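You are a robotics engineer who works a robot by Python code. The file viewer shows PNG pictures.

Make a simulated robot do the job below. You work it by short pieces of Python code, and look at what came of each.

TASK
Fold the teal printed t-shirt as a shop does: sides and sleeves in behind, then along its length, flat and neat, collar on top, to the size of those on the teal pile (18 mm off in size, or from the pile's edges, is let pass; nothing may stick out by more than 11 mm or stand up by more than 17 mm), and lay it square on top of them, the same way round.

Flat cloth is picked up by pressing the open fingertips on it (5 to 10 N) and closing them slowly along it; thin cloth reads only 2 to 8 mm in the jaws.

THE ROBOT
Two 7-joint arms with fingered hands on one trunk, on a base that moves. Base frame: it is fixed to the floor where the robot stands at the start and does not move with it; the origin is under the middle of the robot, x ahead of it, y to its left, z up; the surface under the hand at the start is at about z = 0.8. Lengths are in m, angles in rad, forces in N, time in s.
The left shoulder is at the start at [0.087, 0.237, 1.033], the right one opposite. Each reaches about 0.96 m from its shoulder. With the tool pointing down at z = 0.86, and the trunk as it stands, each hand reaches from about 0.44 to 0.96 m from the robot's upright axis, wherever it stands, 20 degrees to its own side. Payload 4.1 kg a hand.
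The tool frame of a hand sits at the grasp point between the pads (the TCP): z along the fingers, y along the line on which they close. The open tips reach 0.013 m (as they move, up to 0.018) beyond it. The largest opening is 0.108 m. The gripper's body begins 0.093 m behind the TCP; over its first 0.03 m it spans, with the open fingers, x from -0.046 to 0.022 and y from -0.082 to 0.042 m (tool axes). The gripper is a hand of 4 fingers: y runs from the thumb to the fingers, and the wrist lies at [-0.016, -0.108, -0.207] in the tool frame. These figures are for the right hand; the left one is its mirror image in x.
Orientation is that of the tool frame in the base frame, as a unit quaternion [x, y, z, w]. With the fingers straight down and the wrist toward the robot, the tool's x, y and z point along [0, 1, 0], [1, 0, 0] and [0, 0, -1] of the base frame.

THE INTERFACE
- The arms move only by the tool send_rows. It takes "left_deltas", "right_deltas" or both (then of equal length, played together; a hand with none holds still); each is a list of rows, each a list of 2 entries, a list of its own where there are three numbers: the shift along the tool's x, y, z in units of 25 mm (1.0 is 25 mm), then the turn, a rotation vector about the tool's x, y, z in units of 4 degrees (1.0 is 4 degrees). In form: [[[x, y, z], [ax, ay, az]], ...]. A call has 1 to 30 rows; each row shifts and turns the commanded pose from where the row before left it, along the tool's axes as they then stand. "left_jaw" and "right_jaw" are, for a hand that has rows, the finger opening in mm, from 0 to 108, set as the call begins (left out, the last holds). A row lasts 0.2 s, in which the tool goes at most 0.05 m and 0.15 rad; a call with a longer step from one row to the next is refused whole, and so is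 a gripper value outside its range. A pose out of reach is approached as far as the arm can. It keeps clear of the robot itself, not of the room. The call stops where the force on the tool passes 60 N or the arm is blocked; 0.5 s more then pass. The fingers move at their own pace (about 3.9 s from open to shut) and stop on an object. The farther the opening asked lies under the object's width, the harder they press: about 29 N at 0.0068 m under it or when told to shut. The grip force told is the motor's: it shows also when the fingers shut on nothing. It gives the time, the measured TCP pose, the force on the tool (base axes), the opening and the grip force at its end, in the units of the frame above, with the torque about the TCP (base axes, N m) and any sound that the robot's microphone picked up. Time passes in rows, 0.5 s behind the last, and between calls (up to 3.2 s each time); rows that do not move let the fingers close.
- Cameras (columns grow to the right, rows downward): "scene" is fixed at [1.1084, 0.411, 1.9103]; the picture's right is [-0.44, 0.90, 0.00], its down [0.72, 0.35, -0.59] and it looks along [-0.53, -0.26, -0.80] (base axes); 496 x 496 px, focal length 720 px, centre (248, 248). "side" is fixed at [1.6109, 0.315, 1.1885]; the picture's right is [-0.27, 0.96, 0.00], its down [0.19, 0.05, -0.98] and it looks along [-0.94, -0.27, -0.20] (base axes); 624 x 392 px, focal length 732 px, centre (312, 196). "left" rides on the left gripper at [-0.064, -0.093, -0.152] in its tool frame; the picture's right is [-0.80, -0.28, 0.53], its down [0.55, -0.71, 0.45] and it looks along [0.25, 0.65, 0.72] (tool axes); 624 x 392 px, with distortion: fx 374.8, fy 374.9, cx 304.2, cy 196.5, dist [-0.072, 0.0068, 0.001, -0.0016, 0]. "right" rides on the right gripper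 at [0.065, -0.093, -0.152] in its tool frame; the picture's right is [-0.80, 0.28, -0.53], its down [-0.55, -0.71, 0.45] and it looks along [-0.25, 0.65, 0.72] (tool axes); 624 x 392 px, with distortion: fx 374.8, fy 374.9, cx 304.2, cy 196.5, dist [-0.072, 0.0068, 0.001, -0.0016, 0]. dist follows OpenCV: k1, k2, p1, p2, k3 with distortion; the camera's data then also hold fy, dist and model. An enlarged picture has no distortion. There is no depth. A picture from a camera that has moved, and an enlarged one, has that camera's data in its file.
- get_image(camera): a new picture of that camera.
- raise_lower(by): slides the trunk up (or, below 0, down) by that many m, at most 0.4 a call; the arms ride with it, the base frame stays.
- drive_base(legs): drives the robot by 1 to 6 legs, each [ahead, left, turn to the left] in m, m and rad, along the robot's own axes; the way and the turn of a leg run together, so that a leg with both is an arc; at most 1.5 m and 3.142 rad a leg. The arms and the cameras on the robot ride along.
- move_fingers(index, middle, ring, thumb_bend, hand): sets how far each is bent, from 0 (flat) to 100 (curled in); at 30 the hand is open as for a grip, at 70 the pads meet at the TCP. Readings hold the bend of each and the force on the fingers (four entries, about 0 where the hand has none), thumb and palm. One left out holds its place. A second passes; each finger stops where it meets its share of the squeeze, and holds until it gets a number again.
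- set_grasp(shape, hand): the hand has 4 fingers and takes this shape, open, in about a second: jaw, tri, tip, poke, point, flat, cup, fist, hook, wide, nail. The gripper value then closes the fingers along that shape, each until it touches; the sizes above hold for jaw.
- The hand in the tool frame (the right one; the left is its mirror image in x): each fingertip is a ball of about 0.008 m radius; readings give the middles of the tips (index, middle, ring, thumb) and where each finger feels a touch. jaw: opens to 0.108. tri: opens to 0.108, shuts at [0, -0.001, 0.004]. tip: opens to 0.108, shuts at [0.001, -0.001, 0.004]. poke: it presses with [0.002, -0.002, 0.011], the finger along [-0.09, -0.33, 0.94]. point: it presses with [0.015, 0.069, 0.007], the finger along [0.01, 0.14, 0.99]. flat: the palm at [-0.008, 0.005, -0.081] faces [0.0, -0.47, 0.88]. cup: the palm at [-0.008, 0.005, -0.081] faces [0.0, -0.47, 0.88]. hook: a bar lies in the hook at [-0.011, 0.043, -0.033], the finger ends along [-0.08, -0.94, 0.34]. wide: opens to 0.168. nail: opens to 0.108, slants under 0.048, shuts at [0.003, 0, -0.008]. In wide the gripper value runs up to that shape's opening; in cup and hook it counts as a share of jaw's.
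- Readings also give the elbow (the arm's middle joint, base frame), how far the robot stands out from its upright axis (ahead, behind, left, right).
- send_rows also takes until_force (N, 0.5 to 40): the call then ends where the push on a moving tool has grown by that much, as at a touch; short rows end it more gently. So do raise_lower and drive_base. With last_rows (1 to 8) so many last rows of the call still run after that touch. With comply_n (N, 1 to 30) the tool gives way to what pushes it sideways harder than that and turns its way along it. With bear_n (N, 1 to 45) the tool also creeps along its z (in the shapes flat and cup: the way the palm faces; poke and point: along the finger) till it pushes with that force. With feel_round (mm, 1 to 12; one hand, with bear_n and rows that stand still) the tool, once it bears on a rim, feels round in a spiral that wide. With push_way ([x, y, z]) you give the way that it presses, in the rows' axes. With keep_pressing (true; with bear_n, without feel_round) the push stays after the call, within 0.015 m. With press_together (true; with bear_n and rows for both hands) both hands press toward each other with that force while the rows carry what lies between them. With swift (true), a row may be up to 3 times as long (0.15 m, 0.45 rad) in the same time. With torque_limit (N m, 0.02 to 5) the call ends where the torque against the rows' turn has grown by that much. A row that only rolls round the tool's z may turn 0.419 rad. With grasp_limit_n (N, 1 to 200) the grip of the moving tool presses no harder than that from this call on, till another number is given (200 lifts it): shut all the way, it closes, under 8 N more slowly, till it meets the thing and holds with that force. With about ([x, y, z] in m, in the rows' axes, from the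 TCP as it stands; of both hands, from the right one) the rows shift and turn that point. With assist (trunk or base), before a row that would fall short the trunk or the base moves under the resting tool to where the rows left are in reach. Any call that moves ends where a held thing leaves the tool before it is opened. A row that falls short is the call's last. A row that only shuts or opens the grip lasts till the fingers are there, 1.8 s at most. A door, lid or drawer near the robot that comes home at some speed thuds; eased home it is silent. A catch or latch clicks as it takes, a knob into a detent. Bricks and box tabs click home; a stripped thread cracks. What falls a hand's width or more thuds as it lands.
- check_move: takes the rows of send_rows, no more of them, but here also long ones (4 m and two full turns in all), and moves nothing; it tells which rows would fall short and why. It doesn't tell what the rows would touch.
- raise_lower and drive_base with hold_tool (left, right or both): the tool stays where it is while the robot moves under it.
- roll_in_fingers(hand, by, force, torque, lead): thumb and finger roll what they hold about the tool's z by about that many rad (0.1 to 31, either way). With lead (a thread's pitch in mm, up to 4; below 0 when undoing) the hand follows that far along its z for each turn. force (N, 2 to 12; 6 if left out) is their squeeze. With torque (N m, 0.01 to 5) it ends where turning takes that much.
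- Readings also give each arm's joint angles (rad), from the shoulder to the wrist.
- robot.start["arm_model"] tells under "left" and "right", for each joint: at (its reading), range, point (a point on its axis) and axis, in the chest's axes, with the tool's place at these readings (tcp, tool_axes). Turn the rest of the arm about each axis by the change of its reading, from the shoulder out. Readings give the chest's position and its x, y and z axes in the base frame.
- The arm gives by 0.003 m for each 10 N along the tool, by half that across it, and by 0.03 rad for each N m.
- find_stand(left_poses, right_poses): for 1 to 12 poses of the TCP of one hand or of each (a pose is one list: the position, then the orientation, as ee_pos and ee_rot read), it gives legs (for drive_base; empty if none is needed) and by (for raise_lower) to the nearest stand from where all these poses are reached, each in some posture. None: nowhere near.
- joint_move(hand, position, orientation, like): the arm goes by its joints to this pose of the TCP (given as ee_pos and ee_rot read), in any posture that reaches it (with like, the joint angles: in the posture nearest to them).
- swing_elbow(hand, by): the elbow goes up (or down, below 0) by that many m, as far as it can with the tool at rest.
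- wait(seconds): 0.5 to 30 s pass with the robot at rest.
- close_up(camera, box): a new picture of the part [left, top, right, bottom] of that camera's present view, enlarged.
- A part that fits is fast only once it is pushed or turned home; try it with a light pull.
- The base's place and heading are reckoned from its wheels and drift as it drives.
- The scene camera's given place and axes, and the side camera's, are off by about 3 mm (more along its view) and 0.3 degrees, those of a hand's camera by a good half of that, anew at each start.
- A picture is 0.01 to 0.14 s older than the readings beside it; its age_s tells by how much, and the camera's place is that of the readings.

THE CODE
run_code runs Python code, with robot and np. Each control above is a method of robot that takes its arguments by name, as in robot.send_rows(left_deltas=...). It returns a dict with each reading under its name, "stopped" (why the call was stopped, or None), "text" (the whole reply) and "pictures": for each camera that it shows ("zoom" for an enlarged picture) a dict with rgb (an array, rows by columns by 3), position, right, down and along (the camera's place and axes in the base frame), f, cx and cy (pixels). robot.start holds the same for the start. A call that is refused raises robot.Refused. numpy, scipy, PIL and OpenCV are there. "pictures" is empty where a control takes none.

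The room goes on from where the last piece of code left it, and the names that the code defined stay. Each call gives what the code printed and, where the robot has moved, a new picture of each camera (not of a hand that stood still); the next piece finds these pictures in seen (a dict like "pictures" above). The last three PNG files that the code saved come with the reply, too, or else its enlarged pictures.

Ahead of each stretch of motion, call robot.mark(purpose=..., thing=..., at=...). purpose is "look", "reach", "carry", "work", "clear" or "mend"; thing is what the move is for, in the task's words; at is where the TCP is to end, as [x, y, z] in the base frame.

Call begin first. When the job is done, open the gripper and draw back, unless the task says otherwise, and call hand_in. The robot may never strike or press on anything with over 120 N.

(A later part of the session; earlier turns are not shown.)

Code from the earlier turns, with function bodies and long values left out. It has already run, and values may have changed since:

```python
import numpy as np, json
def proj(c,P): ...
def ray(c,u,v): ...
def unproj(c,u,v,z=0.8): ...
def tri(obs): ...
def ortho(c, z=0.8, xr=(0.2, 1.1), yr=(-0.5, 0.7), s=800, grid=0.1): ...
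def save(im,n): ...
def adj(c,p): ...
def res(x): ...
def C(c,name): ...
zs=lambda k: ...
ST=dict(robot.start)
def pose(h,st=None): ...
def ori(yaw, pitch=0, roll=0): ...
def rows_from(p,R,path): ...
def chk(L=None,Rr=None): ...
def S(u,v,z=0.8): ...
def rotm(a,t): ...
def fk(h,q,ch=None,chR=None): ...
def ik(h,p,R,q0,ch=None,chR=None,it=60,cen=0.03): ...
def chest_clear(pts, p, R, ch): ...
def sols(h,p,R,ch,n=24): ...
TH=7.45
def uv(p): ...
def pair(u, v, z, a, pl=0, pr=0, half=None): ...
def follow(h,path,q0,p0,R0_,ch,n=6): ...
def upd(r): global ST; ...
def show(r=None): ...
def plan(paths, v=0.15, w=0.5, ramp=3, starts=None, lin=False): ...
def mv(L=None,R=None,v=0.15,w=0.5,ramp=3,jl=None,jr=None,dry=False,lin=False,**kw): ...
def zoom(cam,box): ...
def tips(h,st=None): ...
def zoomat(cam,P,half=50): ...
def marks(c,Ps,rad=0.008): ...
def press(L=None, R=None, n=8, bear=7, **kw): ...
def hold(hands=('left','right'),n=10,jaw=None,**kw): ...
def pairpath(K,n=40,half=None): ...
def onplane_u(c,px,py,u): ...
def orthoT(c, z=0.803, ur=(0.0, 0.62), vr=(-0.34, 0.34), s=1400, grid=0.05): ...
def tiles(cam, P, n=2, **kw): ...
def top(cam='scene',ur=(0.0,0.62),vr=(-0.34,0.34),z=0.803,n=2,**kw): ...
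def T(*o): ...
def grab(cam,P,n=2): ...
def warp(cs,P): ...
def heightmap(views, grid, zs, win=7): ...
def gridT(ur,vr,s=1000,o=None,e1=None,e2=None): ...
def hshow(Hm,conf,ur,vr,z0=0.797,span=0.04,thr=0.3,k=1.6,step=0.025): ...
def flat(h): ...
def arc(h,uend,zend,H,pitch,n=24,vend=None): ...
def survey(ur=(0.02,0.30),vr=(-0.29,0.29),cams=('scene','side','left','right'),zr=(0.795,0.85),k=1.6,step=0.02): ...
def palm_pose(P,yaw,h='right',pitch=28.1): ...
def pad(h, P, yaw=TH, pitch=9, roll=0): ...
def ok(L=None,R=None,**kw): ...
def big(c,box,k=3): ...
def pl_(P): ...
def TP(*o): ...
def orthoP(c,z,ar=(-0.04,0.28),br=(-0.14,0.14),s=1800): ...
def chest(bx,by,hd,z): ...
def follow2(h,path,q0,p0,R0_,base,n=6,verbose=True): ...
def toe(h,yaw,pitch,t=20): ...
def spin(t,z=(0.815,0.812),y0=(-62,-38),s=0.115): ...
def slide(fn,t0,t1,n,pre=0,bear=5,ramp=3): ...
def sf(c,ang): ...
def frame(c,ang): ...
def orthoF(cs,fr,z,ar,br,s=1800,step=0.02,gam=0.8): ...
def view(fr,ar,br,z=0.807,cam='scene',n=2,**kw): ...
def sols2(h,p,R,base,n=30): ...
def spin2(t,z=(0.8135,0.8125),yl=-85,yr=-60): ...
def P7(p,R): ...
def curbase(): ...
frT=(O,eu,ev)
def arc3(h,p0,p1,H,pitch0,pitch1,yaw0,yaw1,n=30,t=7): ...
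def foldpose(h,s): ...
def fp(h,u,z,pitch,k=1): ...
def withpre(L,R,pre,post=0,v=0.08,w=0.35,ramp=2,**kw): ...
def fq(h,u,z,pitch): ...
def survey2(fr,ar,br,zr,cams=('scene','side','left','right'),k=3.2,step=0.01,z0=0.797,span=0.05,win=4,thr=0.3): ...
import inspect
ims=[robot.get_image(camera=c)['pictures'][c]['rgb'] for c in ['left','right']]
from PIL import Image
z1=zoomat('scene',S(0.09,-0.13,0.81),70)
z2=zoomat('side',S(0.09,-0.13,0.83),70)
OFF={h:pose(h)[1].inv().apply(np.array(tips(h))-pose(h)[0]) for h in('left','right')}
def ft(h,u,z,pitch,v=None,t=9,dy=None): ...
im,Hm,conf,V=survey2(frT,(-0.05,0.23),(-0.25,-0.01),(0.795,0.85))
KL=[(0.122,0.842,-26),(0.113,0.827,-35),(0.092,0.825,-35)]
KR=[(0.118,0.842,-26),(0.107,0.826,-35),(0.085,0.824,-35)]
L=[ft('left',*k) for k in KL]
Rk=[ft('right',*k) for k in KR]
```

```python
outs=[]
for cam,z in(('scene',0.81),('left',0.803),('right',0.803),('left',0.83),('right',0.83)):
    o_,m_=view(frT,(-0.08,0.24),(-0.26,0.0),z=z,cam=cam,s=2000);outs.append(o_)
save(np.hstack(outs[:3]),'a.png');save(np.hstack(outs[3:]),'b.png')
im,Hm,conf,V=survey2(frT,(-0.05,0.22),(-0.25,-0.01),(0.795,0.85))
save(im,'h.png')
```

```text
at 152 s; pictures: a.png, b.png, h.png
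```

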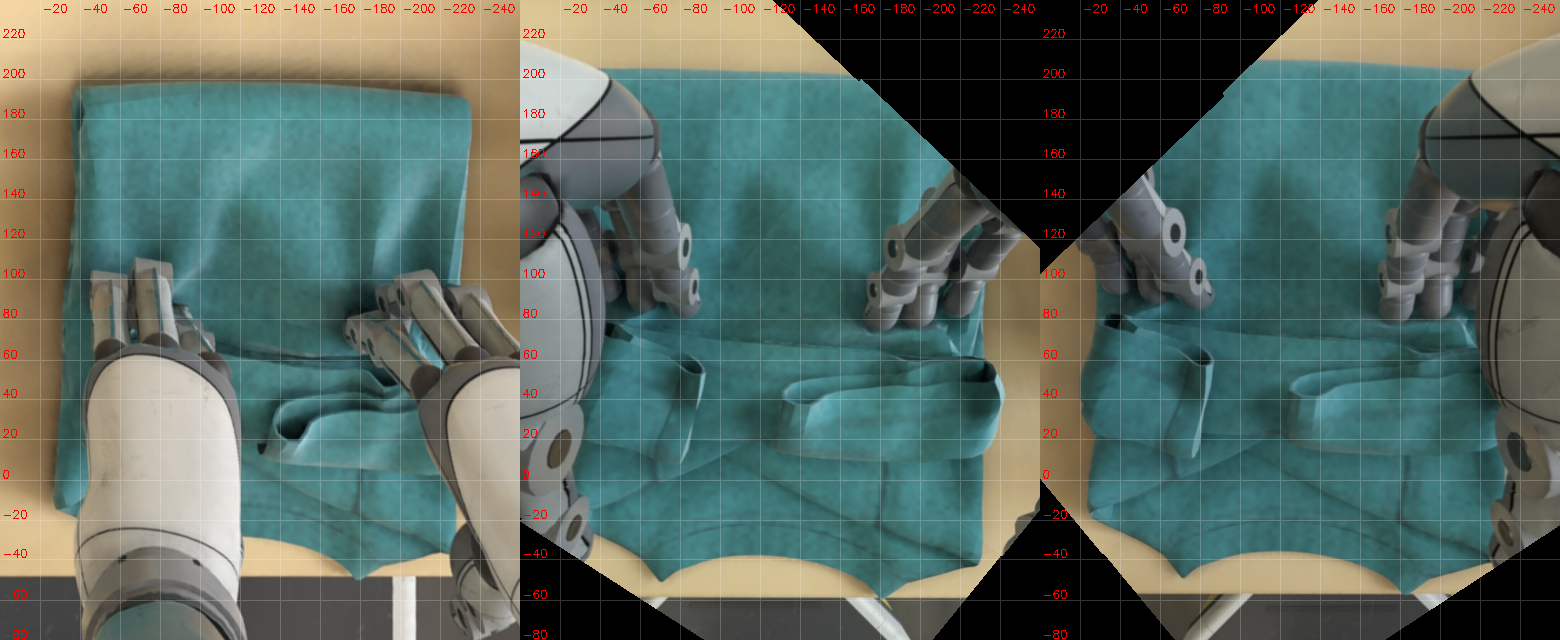

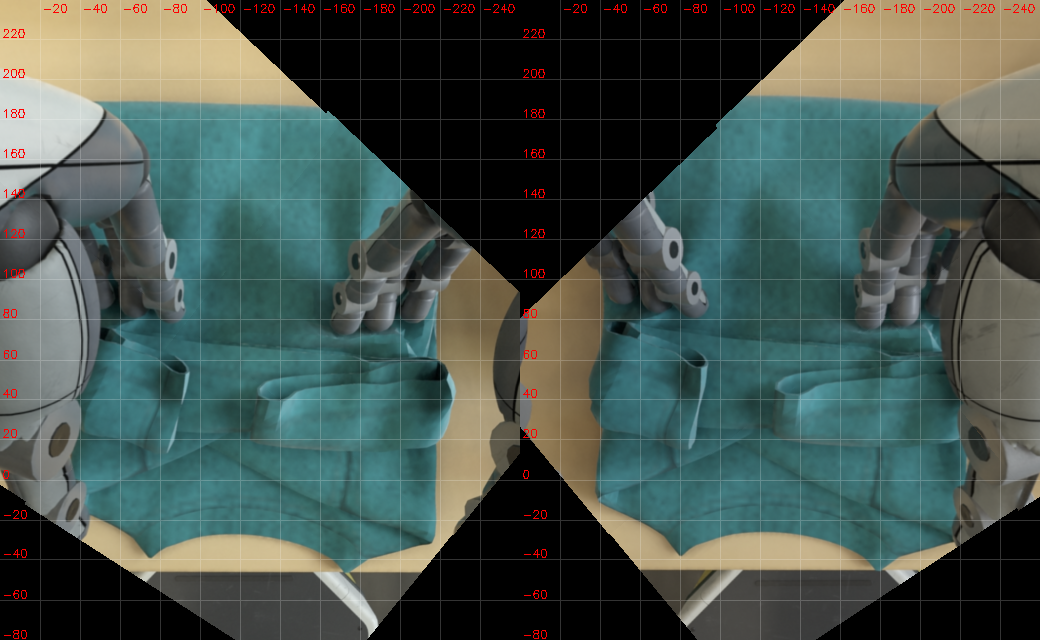

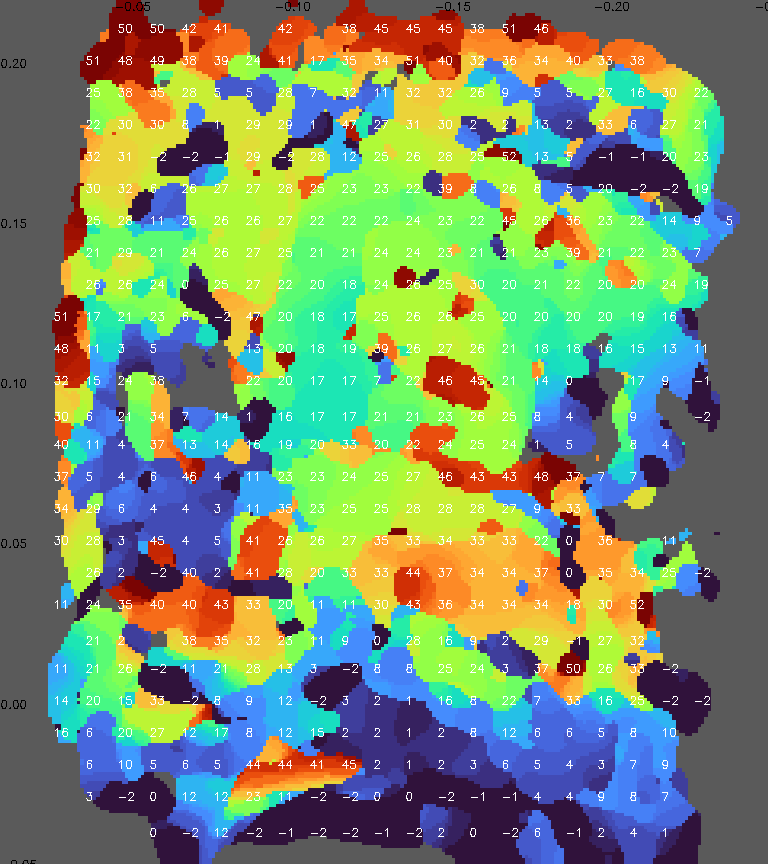

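```python
print([k for k in ST if 'left' in k])
L=[ft('left',0.091,0.8175,-25)];Rk=[ft('right',0.085,0.817,-25)]
if ok(L,Rk,v=0.05,w=0.3):
    robot.mark(purpose='mend',thing='turned-back hem of the teal t-shirt',at=L[-1][0].round(3).tolist())
    mv(L,Rk,v=0.05,w=0.3,until_force=12)
def tp():
    for h in('left','right'): print(h,[np.round(np.r_[uv(p)[:2],p[2]],3).tolist() for p in tips(h)],ST.get(h+'_finger_bend'))
tp()
def look2(u=0.06):
    a=zoomat('scene',S(u,-0.13,0.81),55)['rgb'];b=zoomat('side',S(u,-0.13,0.83),42)['rgb']
    save(a,'z1.png');save(b,'z2.png')
look2()
```

```text
['left_ee_pos', 'left_ee_rot', 'left_contact_force', 'left_moment', 'left_opening', 'left_grasp_force', 'left_shape', 'left_bend', 'left_finger forces', 'left_fingertips', 'left_joint angles', 'left_elbow', 'trunk travel left (down, up)', "left joints allow a turn about the tool's z of", 'left_mean force', 'left_touch', 'left hand out of reach, approached as far as the arm can']
6 rows; every row is in reach
stopped: None t 153.7 chest [-0.1559, -0.0531, 1.1767]
left uvz [ 0.0418 -0.0676  0.8456] xy [0.3855 0.0852] F [1.1, 1.9, 0.3] open 0.0965 grip 0.1 ff [0.0, 0.1, 0.1, 0.1, 0.0, 0.0] q [0.805, 0.583, -0.84, 1.99, 0.923, -1.686, 1.148]
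right uvz [ 0.0354 -0.1924  0.846 ] xy [ 0.3953 -0.0394] F [1.7, 1.7, 4.3] open 0.0965 grip 0.1 ff [0.0, 0.0, 0.0, 0.0, 0.0, 0.0] q [1.192, 0.813, -1.367, 2.039, 1.126, -1.246, 1.424]
left err mm [-0.3  0.3  0.3] deg 0.18
right err mm [-0.1  0.1  0.6] deg 0.39
left [[0.088, -0.085, 0.819], [0.09, -0.067, 0.818], [0.095, -0.049, 0.818], [-0.008, -0.052, 0.866]] None
right [[0.081, -0.174, 0.82], [0.084, -0.195, 0.818], [0.088, -0.211, 0.818], [-0.015, -0.208, 0.865]] None
at 154 s; pictures: scene, right, left, side, z1.png, z2.png
```

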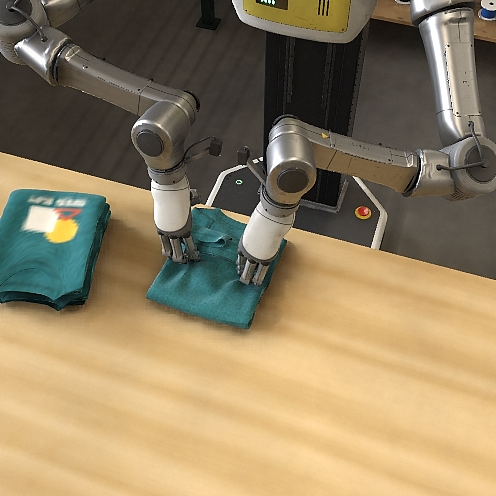

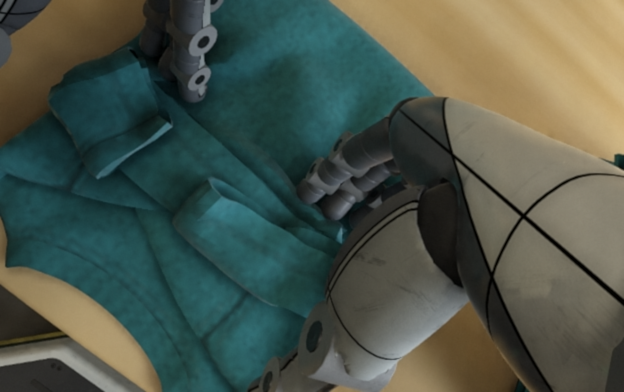

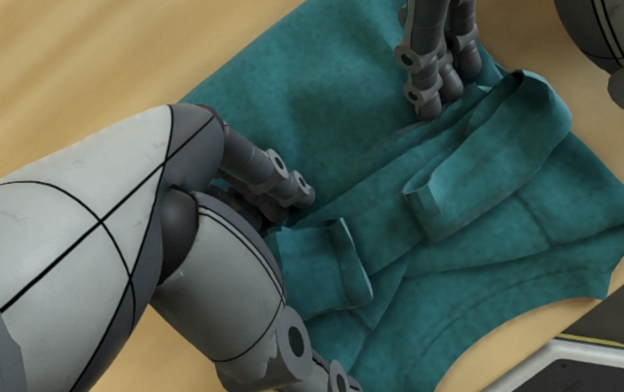

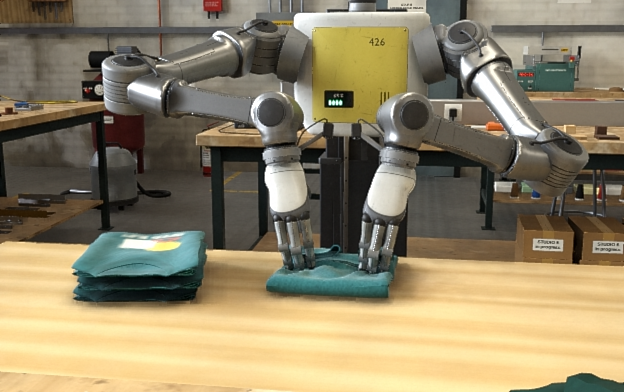

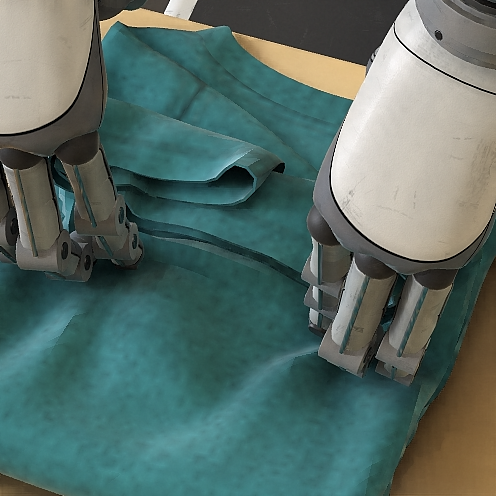

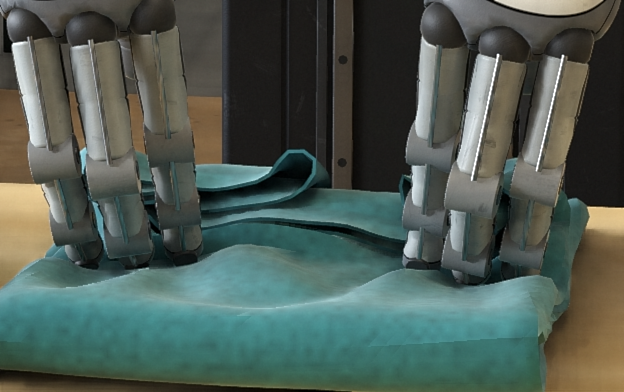

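```python
print(ST['left_bend'],ST['right_bend'])
robot.mark(purpose='mend',thing='turned-back hem of the teal t-shirt',at=pose('left')[0].round(3).tolist())
r=upd(robot.move_fingers(index=52,hand='left'));r=upd(robot.move_fingers(index=52,hand='right'));show(r);tp();print(ST['left_bend'],ST['right_bend'])
look2()
ims=[robot.get_image(camera=c)['pictures'][c]['rgb'] for c in ['left','right']];save(np.vstack(ims),'hands.png')
```

```text
[33.0, 35.0, 34.0, 36.0] [35.0, 35.0, 35.0, 34.0]
stopped: None t 156.5 chest [-0.1558, -0.0531, 1.1767]
left uvz [ 0.042  -0.0678  0.8459] xy [0.3857 0.085 ] F [1.2, 2.1, 0.8] open 0.0737 grip 0.1 ff [0.1, 0.0, 0.0, 0.0, 0.1, 0.1] q [0.806, 0.583, -0.84, 1.99, 0.923, -1.688, 1.148]
right uvz [ 0.0353 -0.1926  0.8458] xy [ 0.3953 -0.0396] F [1.5, 1.6, 3.8] open 0.0756 grip 0.0 ff [0.0, 0.0, 0.1, 0.0, 0.0, 0.0] q [1.192, 0.812, -1.365, 2.037, 1.127, -1.248, 1.422]
left [[0.066, -0.081, 0.829], [0.09, -0.068, 0.816], [0.096, -0.05, 0.818], [-0.008, -0.052, 0.866]] None
right [[0.063, -0.178, 0.829], [0.085, -0.193, 0.817], [0.088, -0.211, 0.818], [-0.015, -0.208, 0.865]] None
[52.0, 35.0, 34.0, 36.0] [50.0, 35.0, 35.0, 34.0]
at 157 s; pictures: scene, right, left, side, z1.png, z2.png, hands.png
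```

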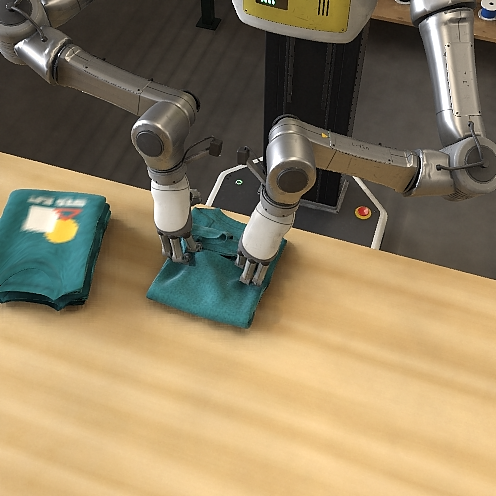

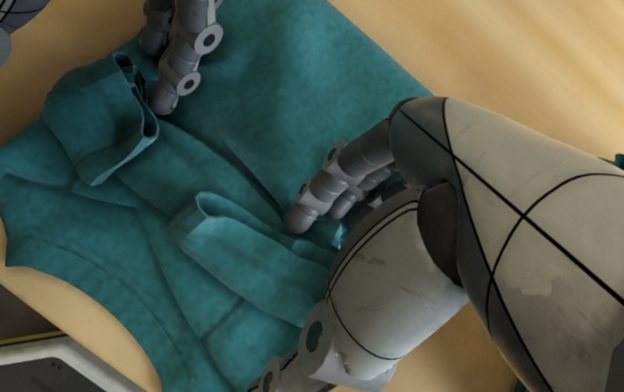

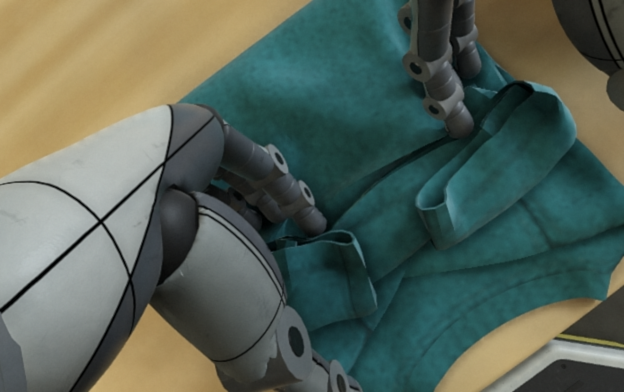

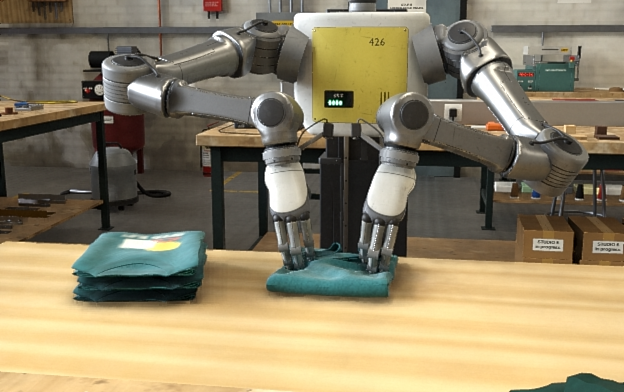

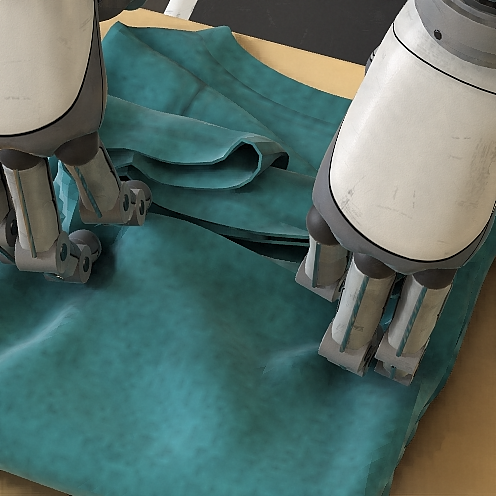

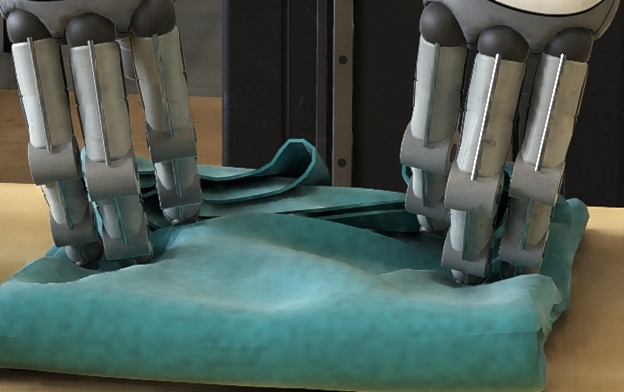

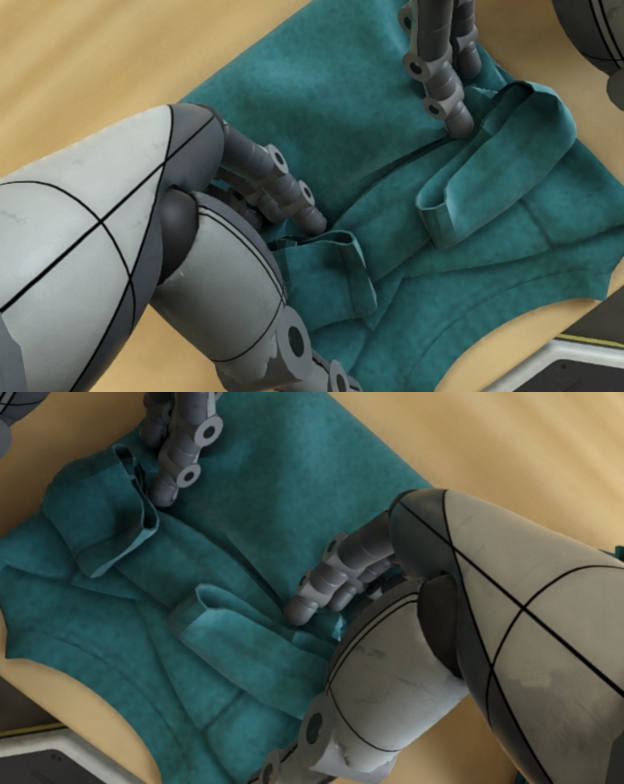

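```python
tl=tips('left')[0];tr=tips('right')[0]
a=[zoomat('left',tl,45)['rgb'],zoomat('right',tl,45)['rgb']];b=[zoomat('left',tr,45)['rgb'],zoomat('right',tr,45)['rgb']]
g=lambda im:(255*(im/255.)**0.7).astype(np.uint8)
save(g(np.vstack([np.hstack(a),np.hstack(b)])),'a.png')
save(g(np.hstack([zoomat('side',tr,24)['rgb'],zoomat('side',tl,24)['rgb']])),'b.png')
save(g(np.hstack([zoomat('scene',tr,30)['rgb'],zoomat('scene',tl,30)['rgb']])),'c.png')
```

```text
at 157 s; pictures: a.png, b.png, c.png
```

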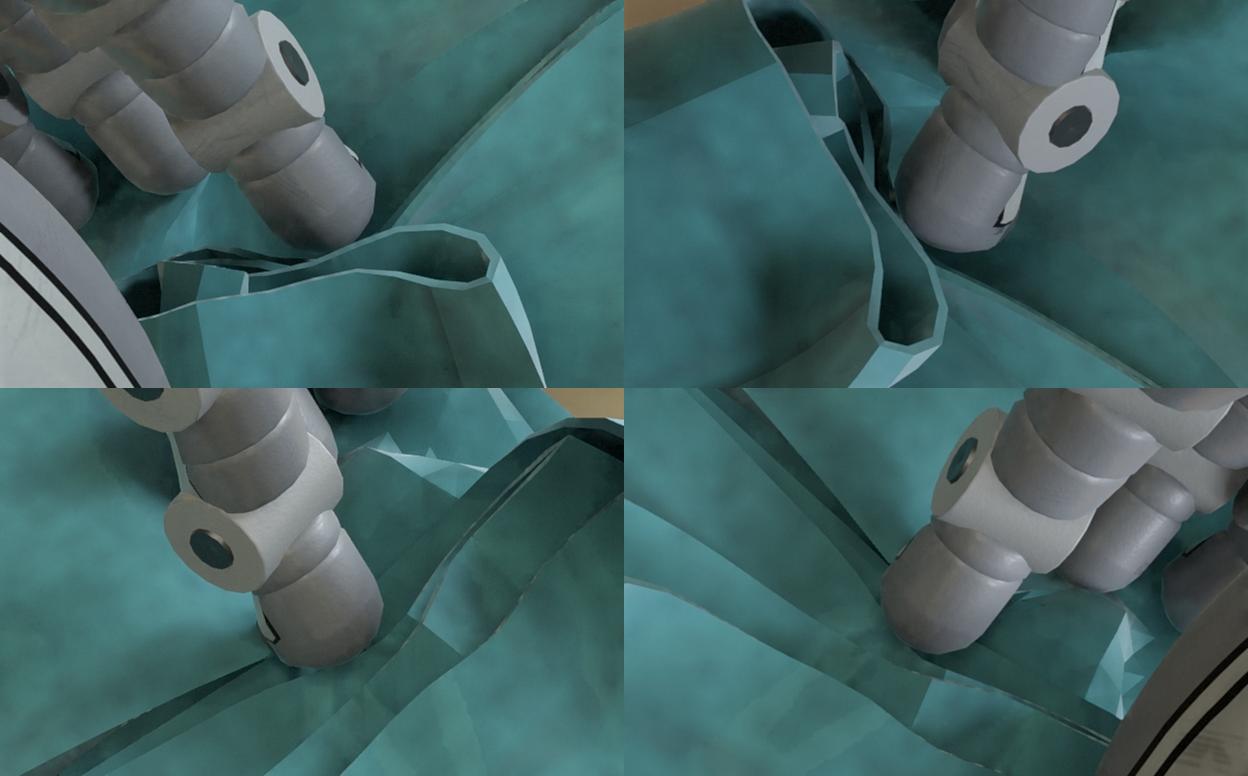

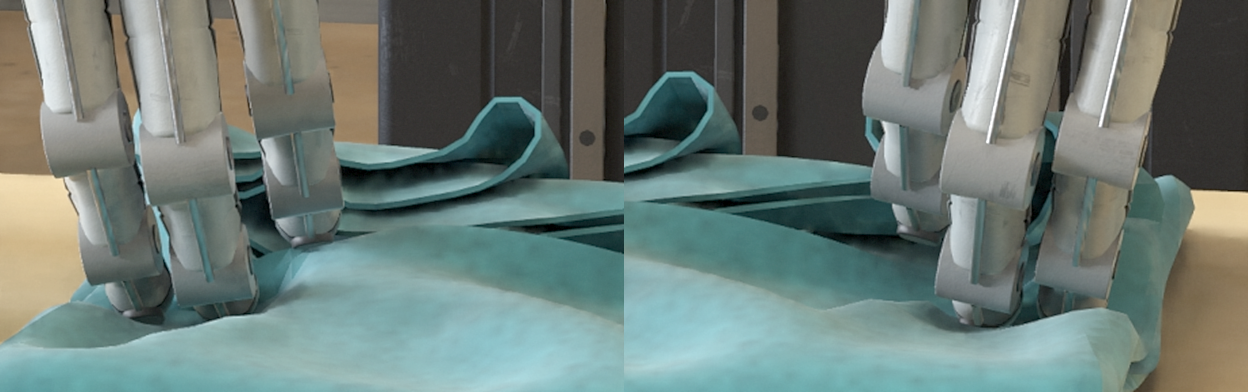

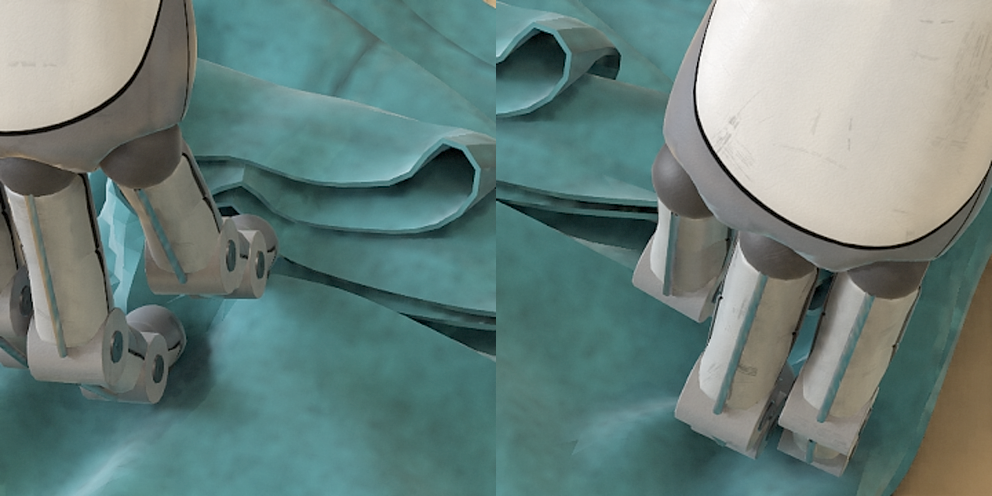

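```python
r=upd(robot.move_fingers(index=63,middle=56,hand='left'));r=upd(robot.move_fingers(index=60,middle=60,hand='right'));show(r);tp();print(ST['left_bend'],ST['right_bend'])
def look3():
    tl=tips('left')[0];tr=tips('right')[0]
    a=[zoomat('left',tl,60)['rgb'],zoomat('right',tl,60)['rgb']];b=[zoomat('left',tr,60)['rgb'],zoomat('right',tr,60)['rgb']]
    save(g(np.vstack([np.hstack(a),np.hstack(b)])),'a.png')
    save(g(np.hstack([zoomat('side',tr,28)['rgb'],zoomat('side',tl,28)['rgb']])),'b.png')
    save(g(np.hstack([zoomat('scene',tr,36)['rgb'],zoomat('scene',tl,36)['rgb']])),'c.png')
look3()
```

```text
stopped: None t 159.7 chest [-0.1553, -0.0531, 1.1766]
left uvz [ 0.0417 -0.068   0.8452] xy [0.3855 0.0848] F [1.2, 1.1, -1.8] open 0.0595 grip 0.1 ff [0.0, 0.0, 0.0, 0.0, 0.0, 0.1] q [0.806, 0.581, -0.84, 1.988, 0.929, -1.689, 1.148]
right uvz [ 0.0347 -0.1933  0.8447] xy [ 0.3948 -0.0404] F [1.9, 1.8, 2.7] open 0.0631 grip 0.0 ff [0.0, 0.1, 0.1, 0.1, 0.1, 0.1] q [1.19, 0.813, -1.367, 2.039, 1.127, -1.248, 1.422]
left [[0.056, -0.079, 0.835], [0.066, -0.063, 0.829], [0.095, -0.05, 0.817], [-0.007, -0.053, 0.866]] None
right [[0.051, -0.181, 0.832], [0.055, -0.199, 0.829], [0.087, -0.211, 0.818], [-0.016, -0.208, 0.864]] None
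[63.0, 56.0, 34.0, 36.0] [60.0, 58.0, 35.0, 34.0]
at 160 s; pictures: scene, right, left, side, a.png, b.png, c.png
```

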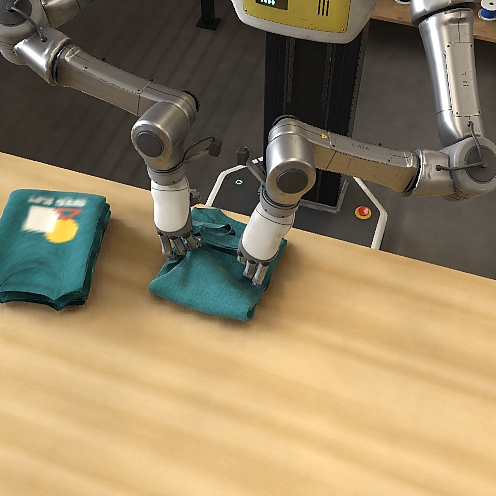

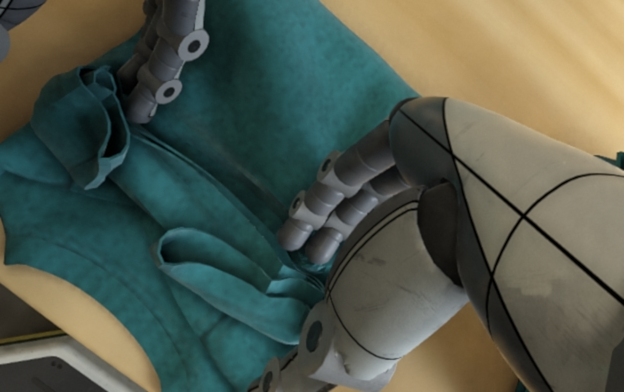

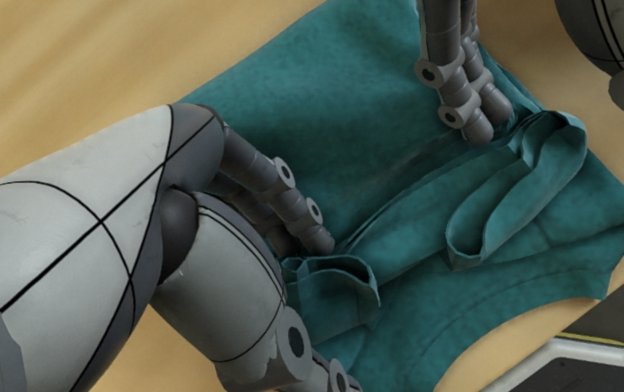

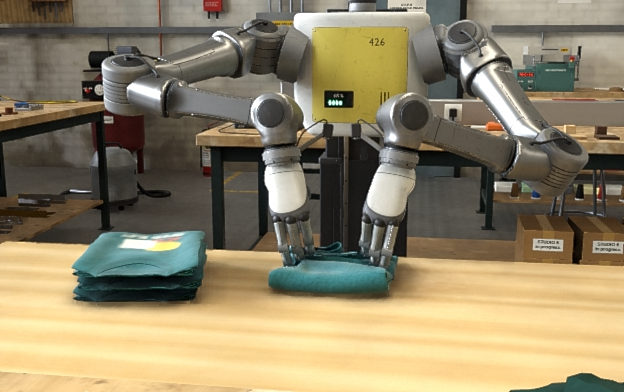

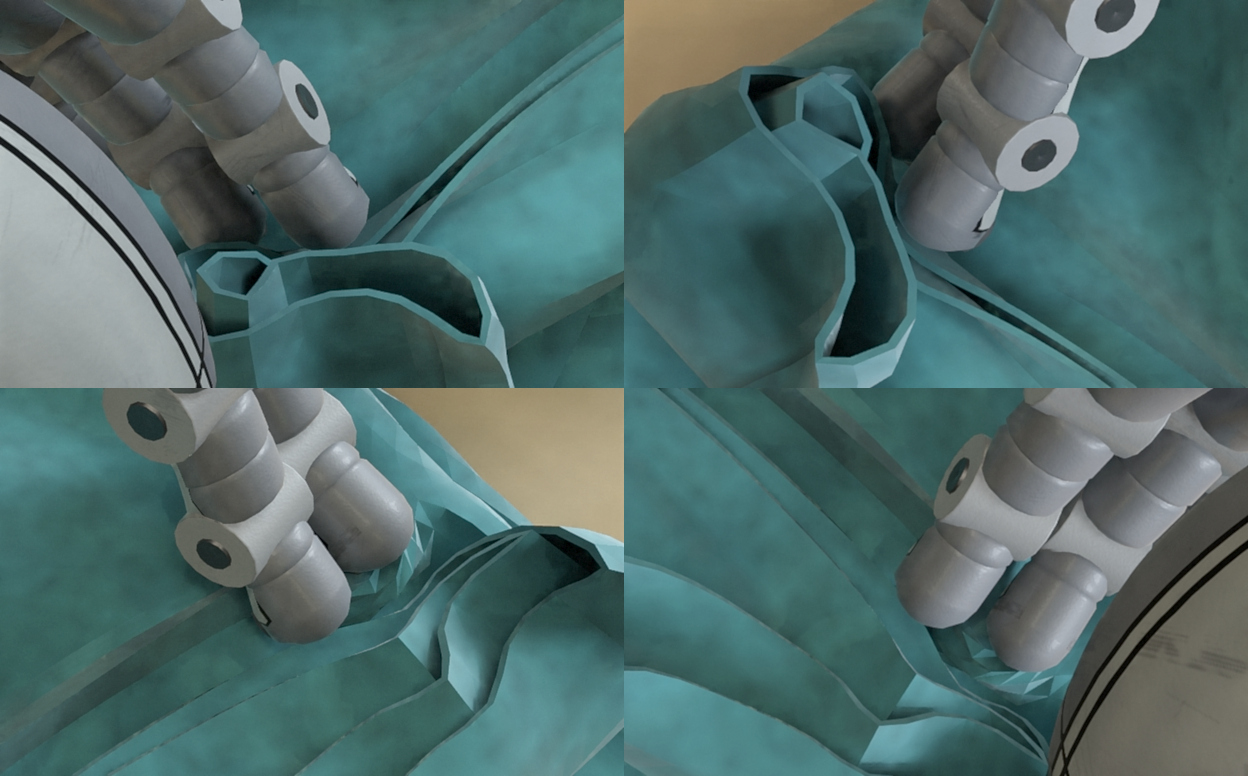

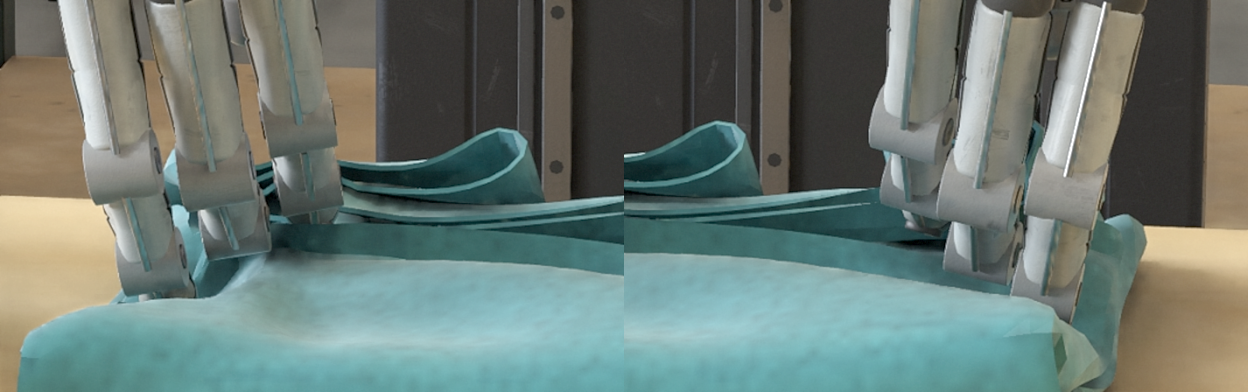

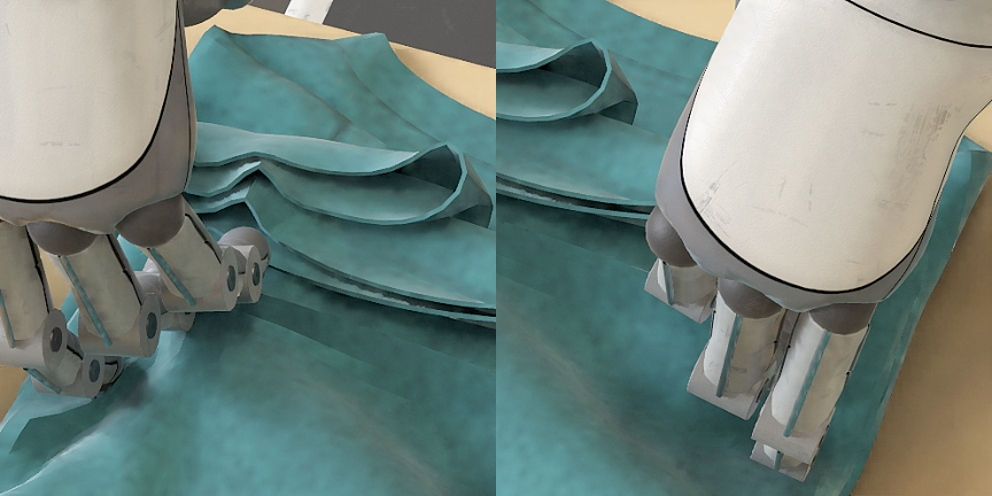

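```python
outs=[]
for cam,z in(('scene',0.81),('left',0.835),('right',0.835)):
    o_,m_=view(frT,(-0.08,0.22),(-0.26,0.0),z=z,cam=cam,s=2000);outs.append(o_)
save(g(np.hstack(outs[:3])),'a.png')
im,Hm,conf,V=survey2(frT,(-0.05,0.20),(-0.25,-0.01),(0.795,0.865),span=0.06)
save(im,'h.png')
save(g(zoomat('side',S(0.1,-0.13,0.83),50)['rgb']),'b.png')
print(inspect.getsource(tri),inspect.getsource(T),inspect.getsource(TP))
```

```text
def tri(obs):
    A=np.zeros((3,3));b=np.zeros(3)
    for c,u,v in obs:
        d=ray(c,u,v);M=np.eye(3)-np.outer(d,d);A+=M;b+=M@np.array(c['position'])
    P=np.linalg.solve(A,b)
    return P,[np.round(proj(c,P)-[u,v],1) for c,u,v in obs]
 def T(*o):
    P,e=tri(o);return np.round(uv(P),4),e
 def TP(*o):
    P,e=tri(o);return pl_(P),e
at 160 s; pictures: a.png, h.png, b.png
```

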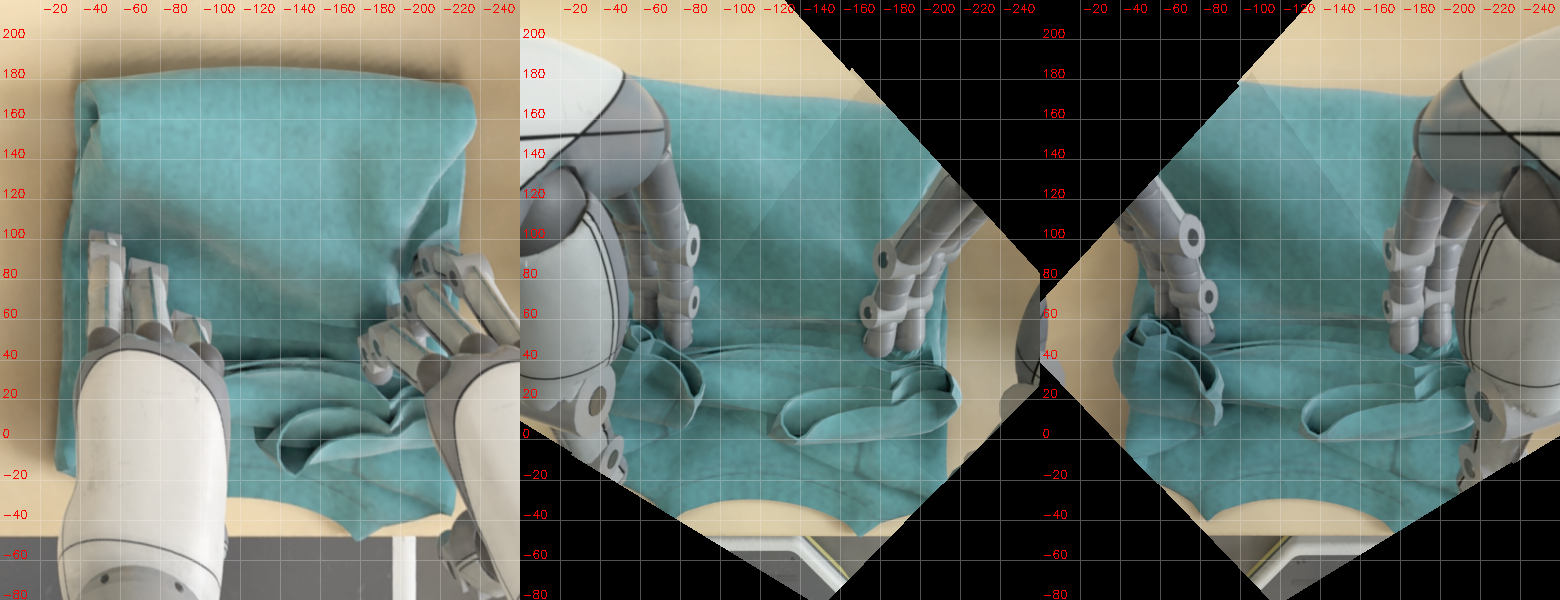

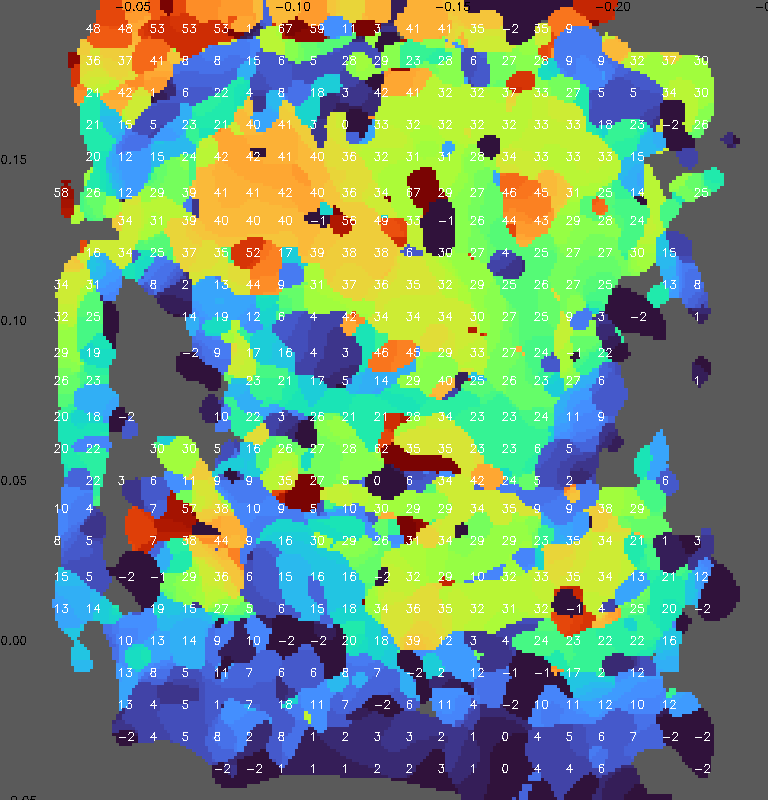

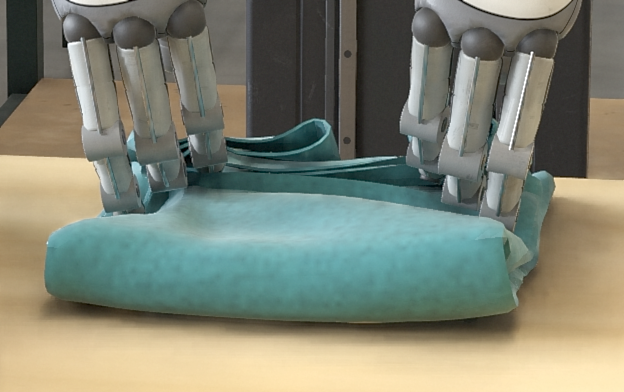

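```python
r=upd(robot.move_fingers(middle=34,hand='right'));r=upd(robot.move_fingers(middle=34,hand='left'));show(r);tp();print(ST['left_bend'],ST['right_bend'])
look3()
```

```text
stopped: None t 162.2 chest [-0.1559, -0.0533, 1.1767]
left uvz [ 0.0414 -0.068   0.8455] xy [0.3852 0.0847] F [0.4, 1.0, -0.8] open 0.0595 grip 0.0 ff [0.0, 0.0, 0.0, 0.1, 0.0, 0.0] q [0.806, 0.581, -0.84, 1.986, 0.929, -1.688, 1.148]
right uvz [ 0.0343 -0.1934  0.8451] xy [ 0.3944 -0.0405] F [0.3, 1.3, 3.9] open 0.0634 grip 0.0 ff [0.1, 0.1, 0.0, 0.0, 0.1, 0.1] q [1.19, 0.813, -1.367, 2.039, 1.127, -1.248, 1.422]
left [[0.055, -0.079, 0.835], [0.088, -0.067, 0.818], [0.095, -0.05, 0.818], [-0.008, -0.053, 0.866]] None
right [[0.05, -0.181, 0.832], [0.08, -0.195, 0.816], [0.087, -0.212, 0.817], [-0.015, -0.208, 0.865]] None
[63.0, 36.0, 34.0, 36.0] [59.0, 36.0, 35.0, 34.0]
at 163 s; pictures: scene, side, a.png, b.png, c.png
```

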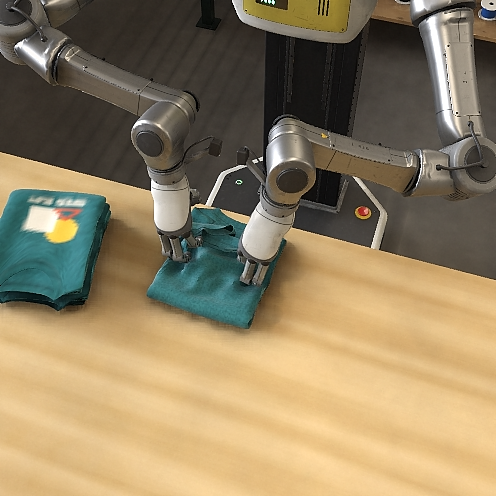

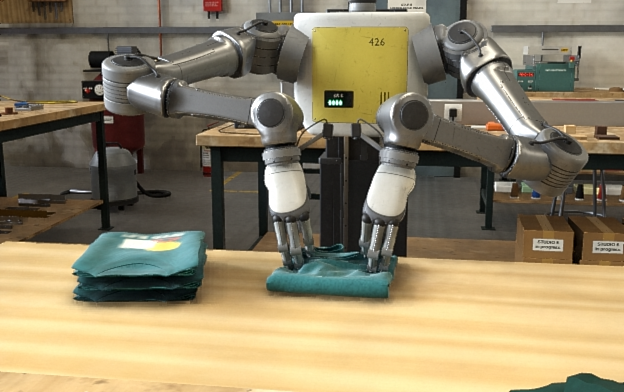

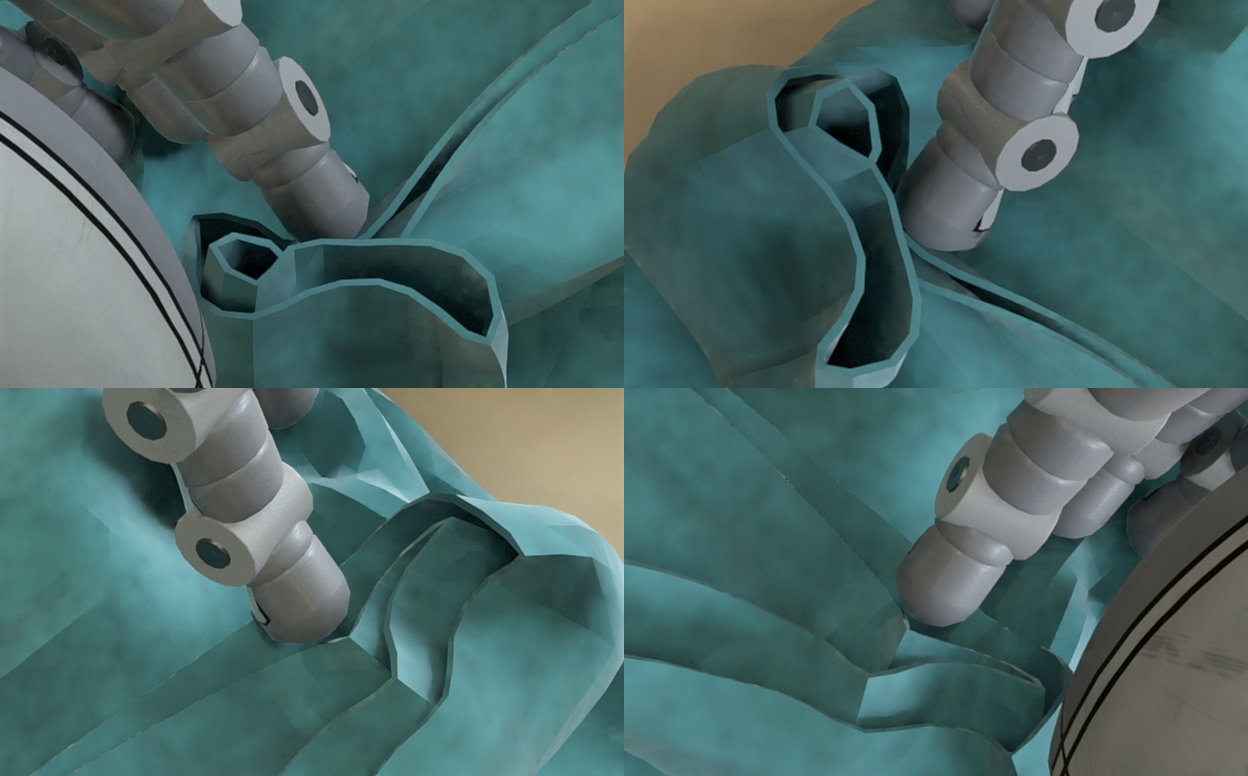

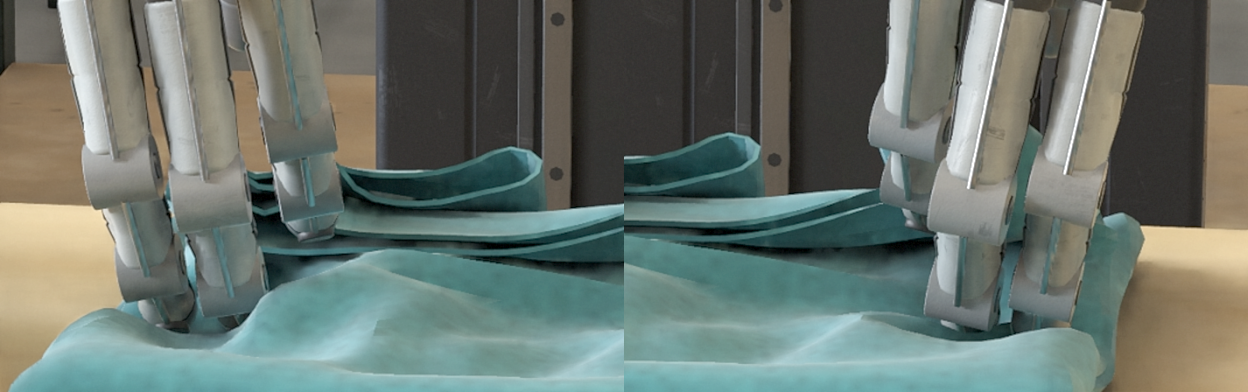

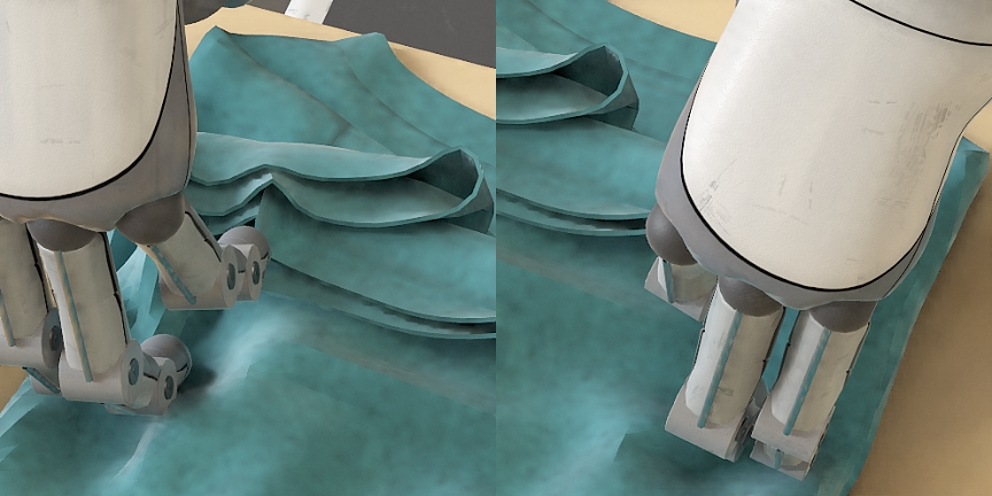

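```python
r=upd(robot.move_fingers(index=80,hand='left'));show(r);tp();print(ST['left_bend'],ST['right_bend'])
look3()
```

```text
stopped: None t 163.9 chest [-0.1559, -0.0532, 1.1767]
left uvz [ 0.0415 -0.068   0.8455] xy [0.3853 0.0848] F [0.4, 1.1, -1.0] open 0.0326 grip 0.1 ff [0.0, 0.0, 0.0, 0.1, 0.0, 0.0] q [0.806, 0.581, -0.84, 1.986, 0.929, -1.688, 1.148]
right uvz [ 0.0344 -0.1934  0.8451] xy [ 0.3945 -0.0405] F [0.3, 1.2, 4.1] open 0.0634 grip 0.1 ff [0.0, 0.0, 0.0, 0.0, 0.0, 0.0] q [1.19, 0.813, -1.367, 2.039, 1.127, -1.248, 1.422]
left [[0.036, -0.069, 0.862], [0.089, -0.067, 0.818], [0.095, -0.05, 0.818], [-0.008, -0.053, 0.866]] None
right [[0.05, -0.181, 0.832], [0.081, -0.195, 0.816], [0.087, -0.212, 0.817], [-0.015, -0.208, 0.865]] None
[79.0, 36.0, 34.0, 36.0] [59.0, 36.0, 35.0, 34.0]
at 164 s; pictures: scene, left, side, a.png, b.png, c.png
```

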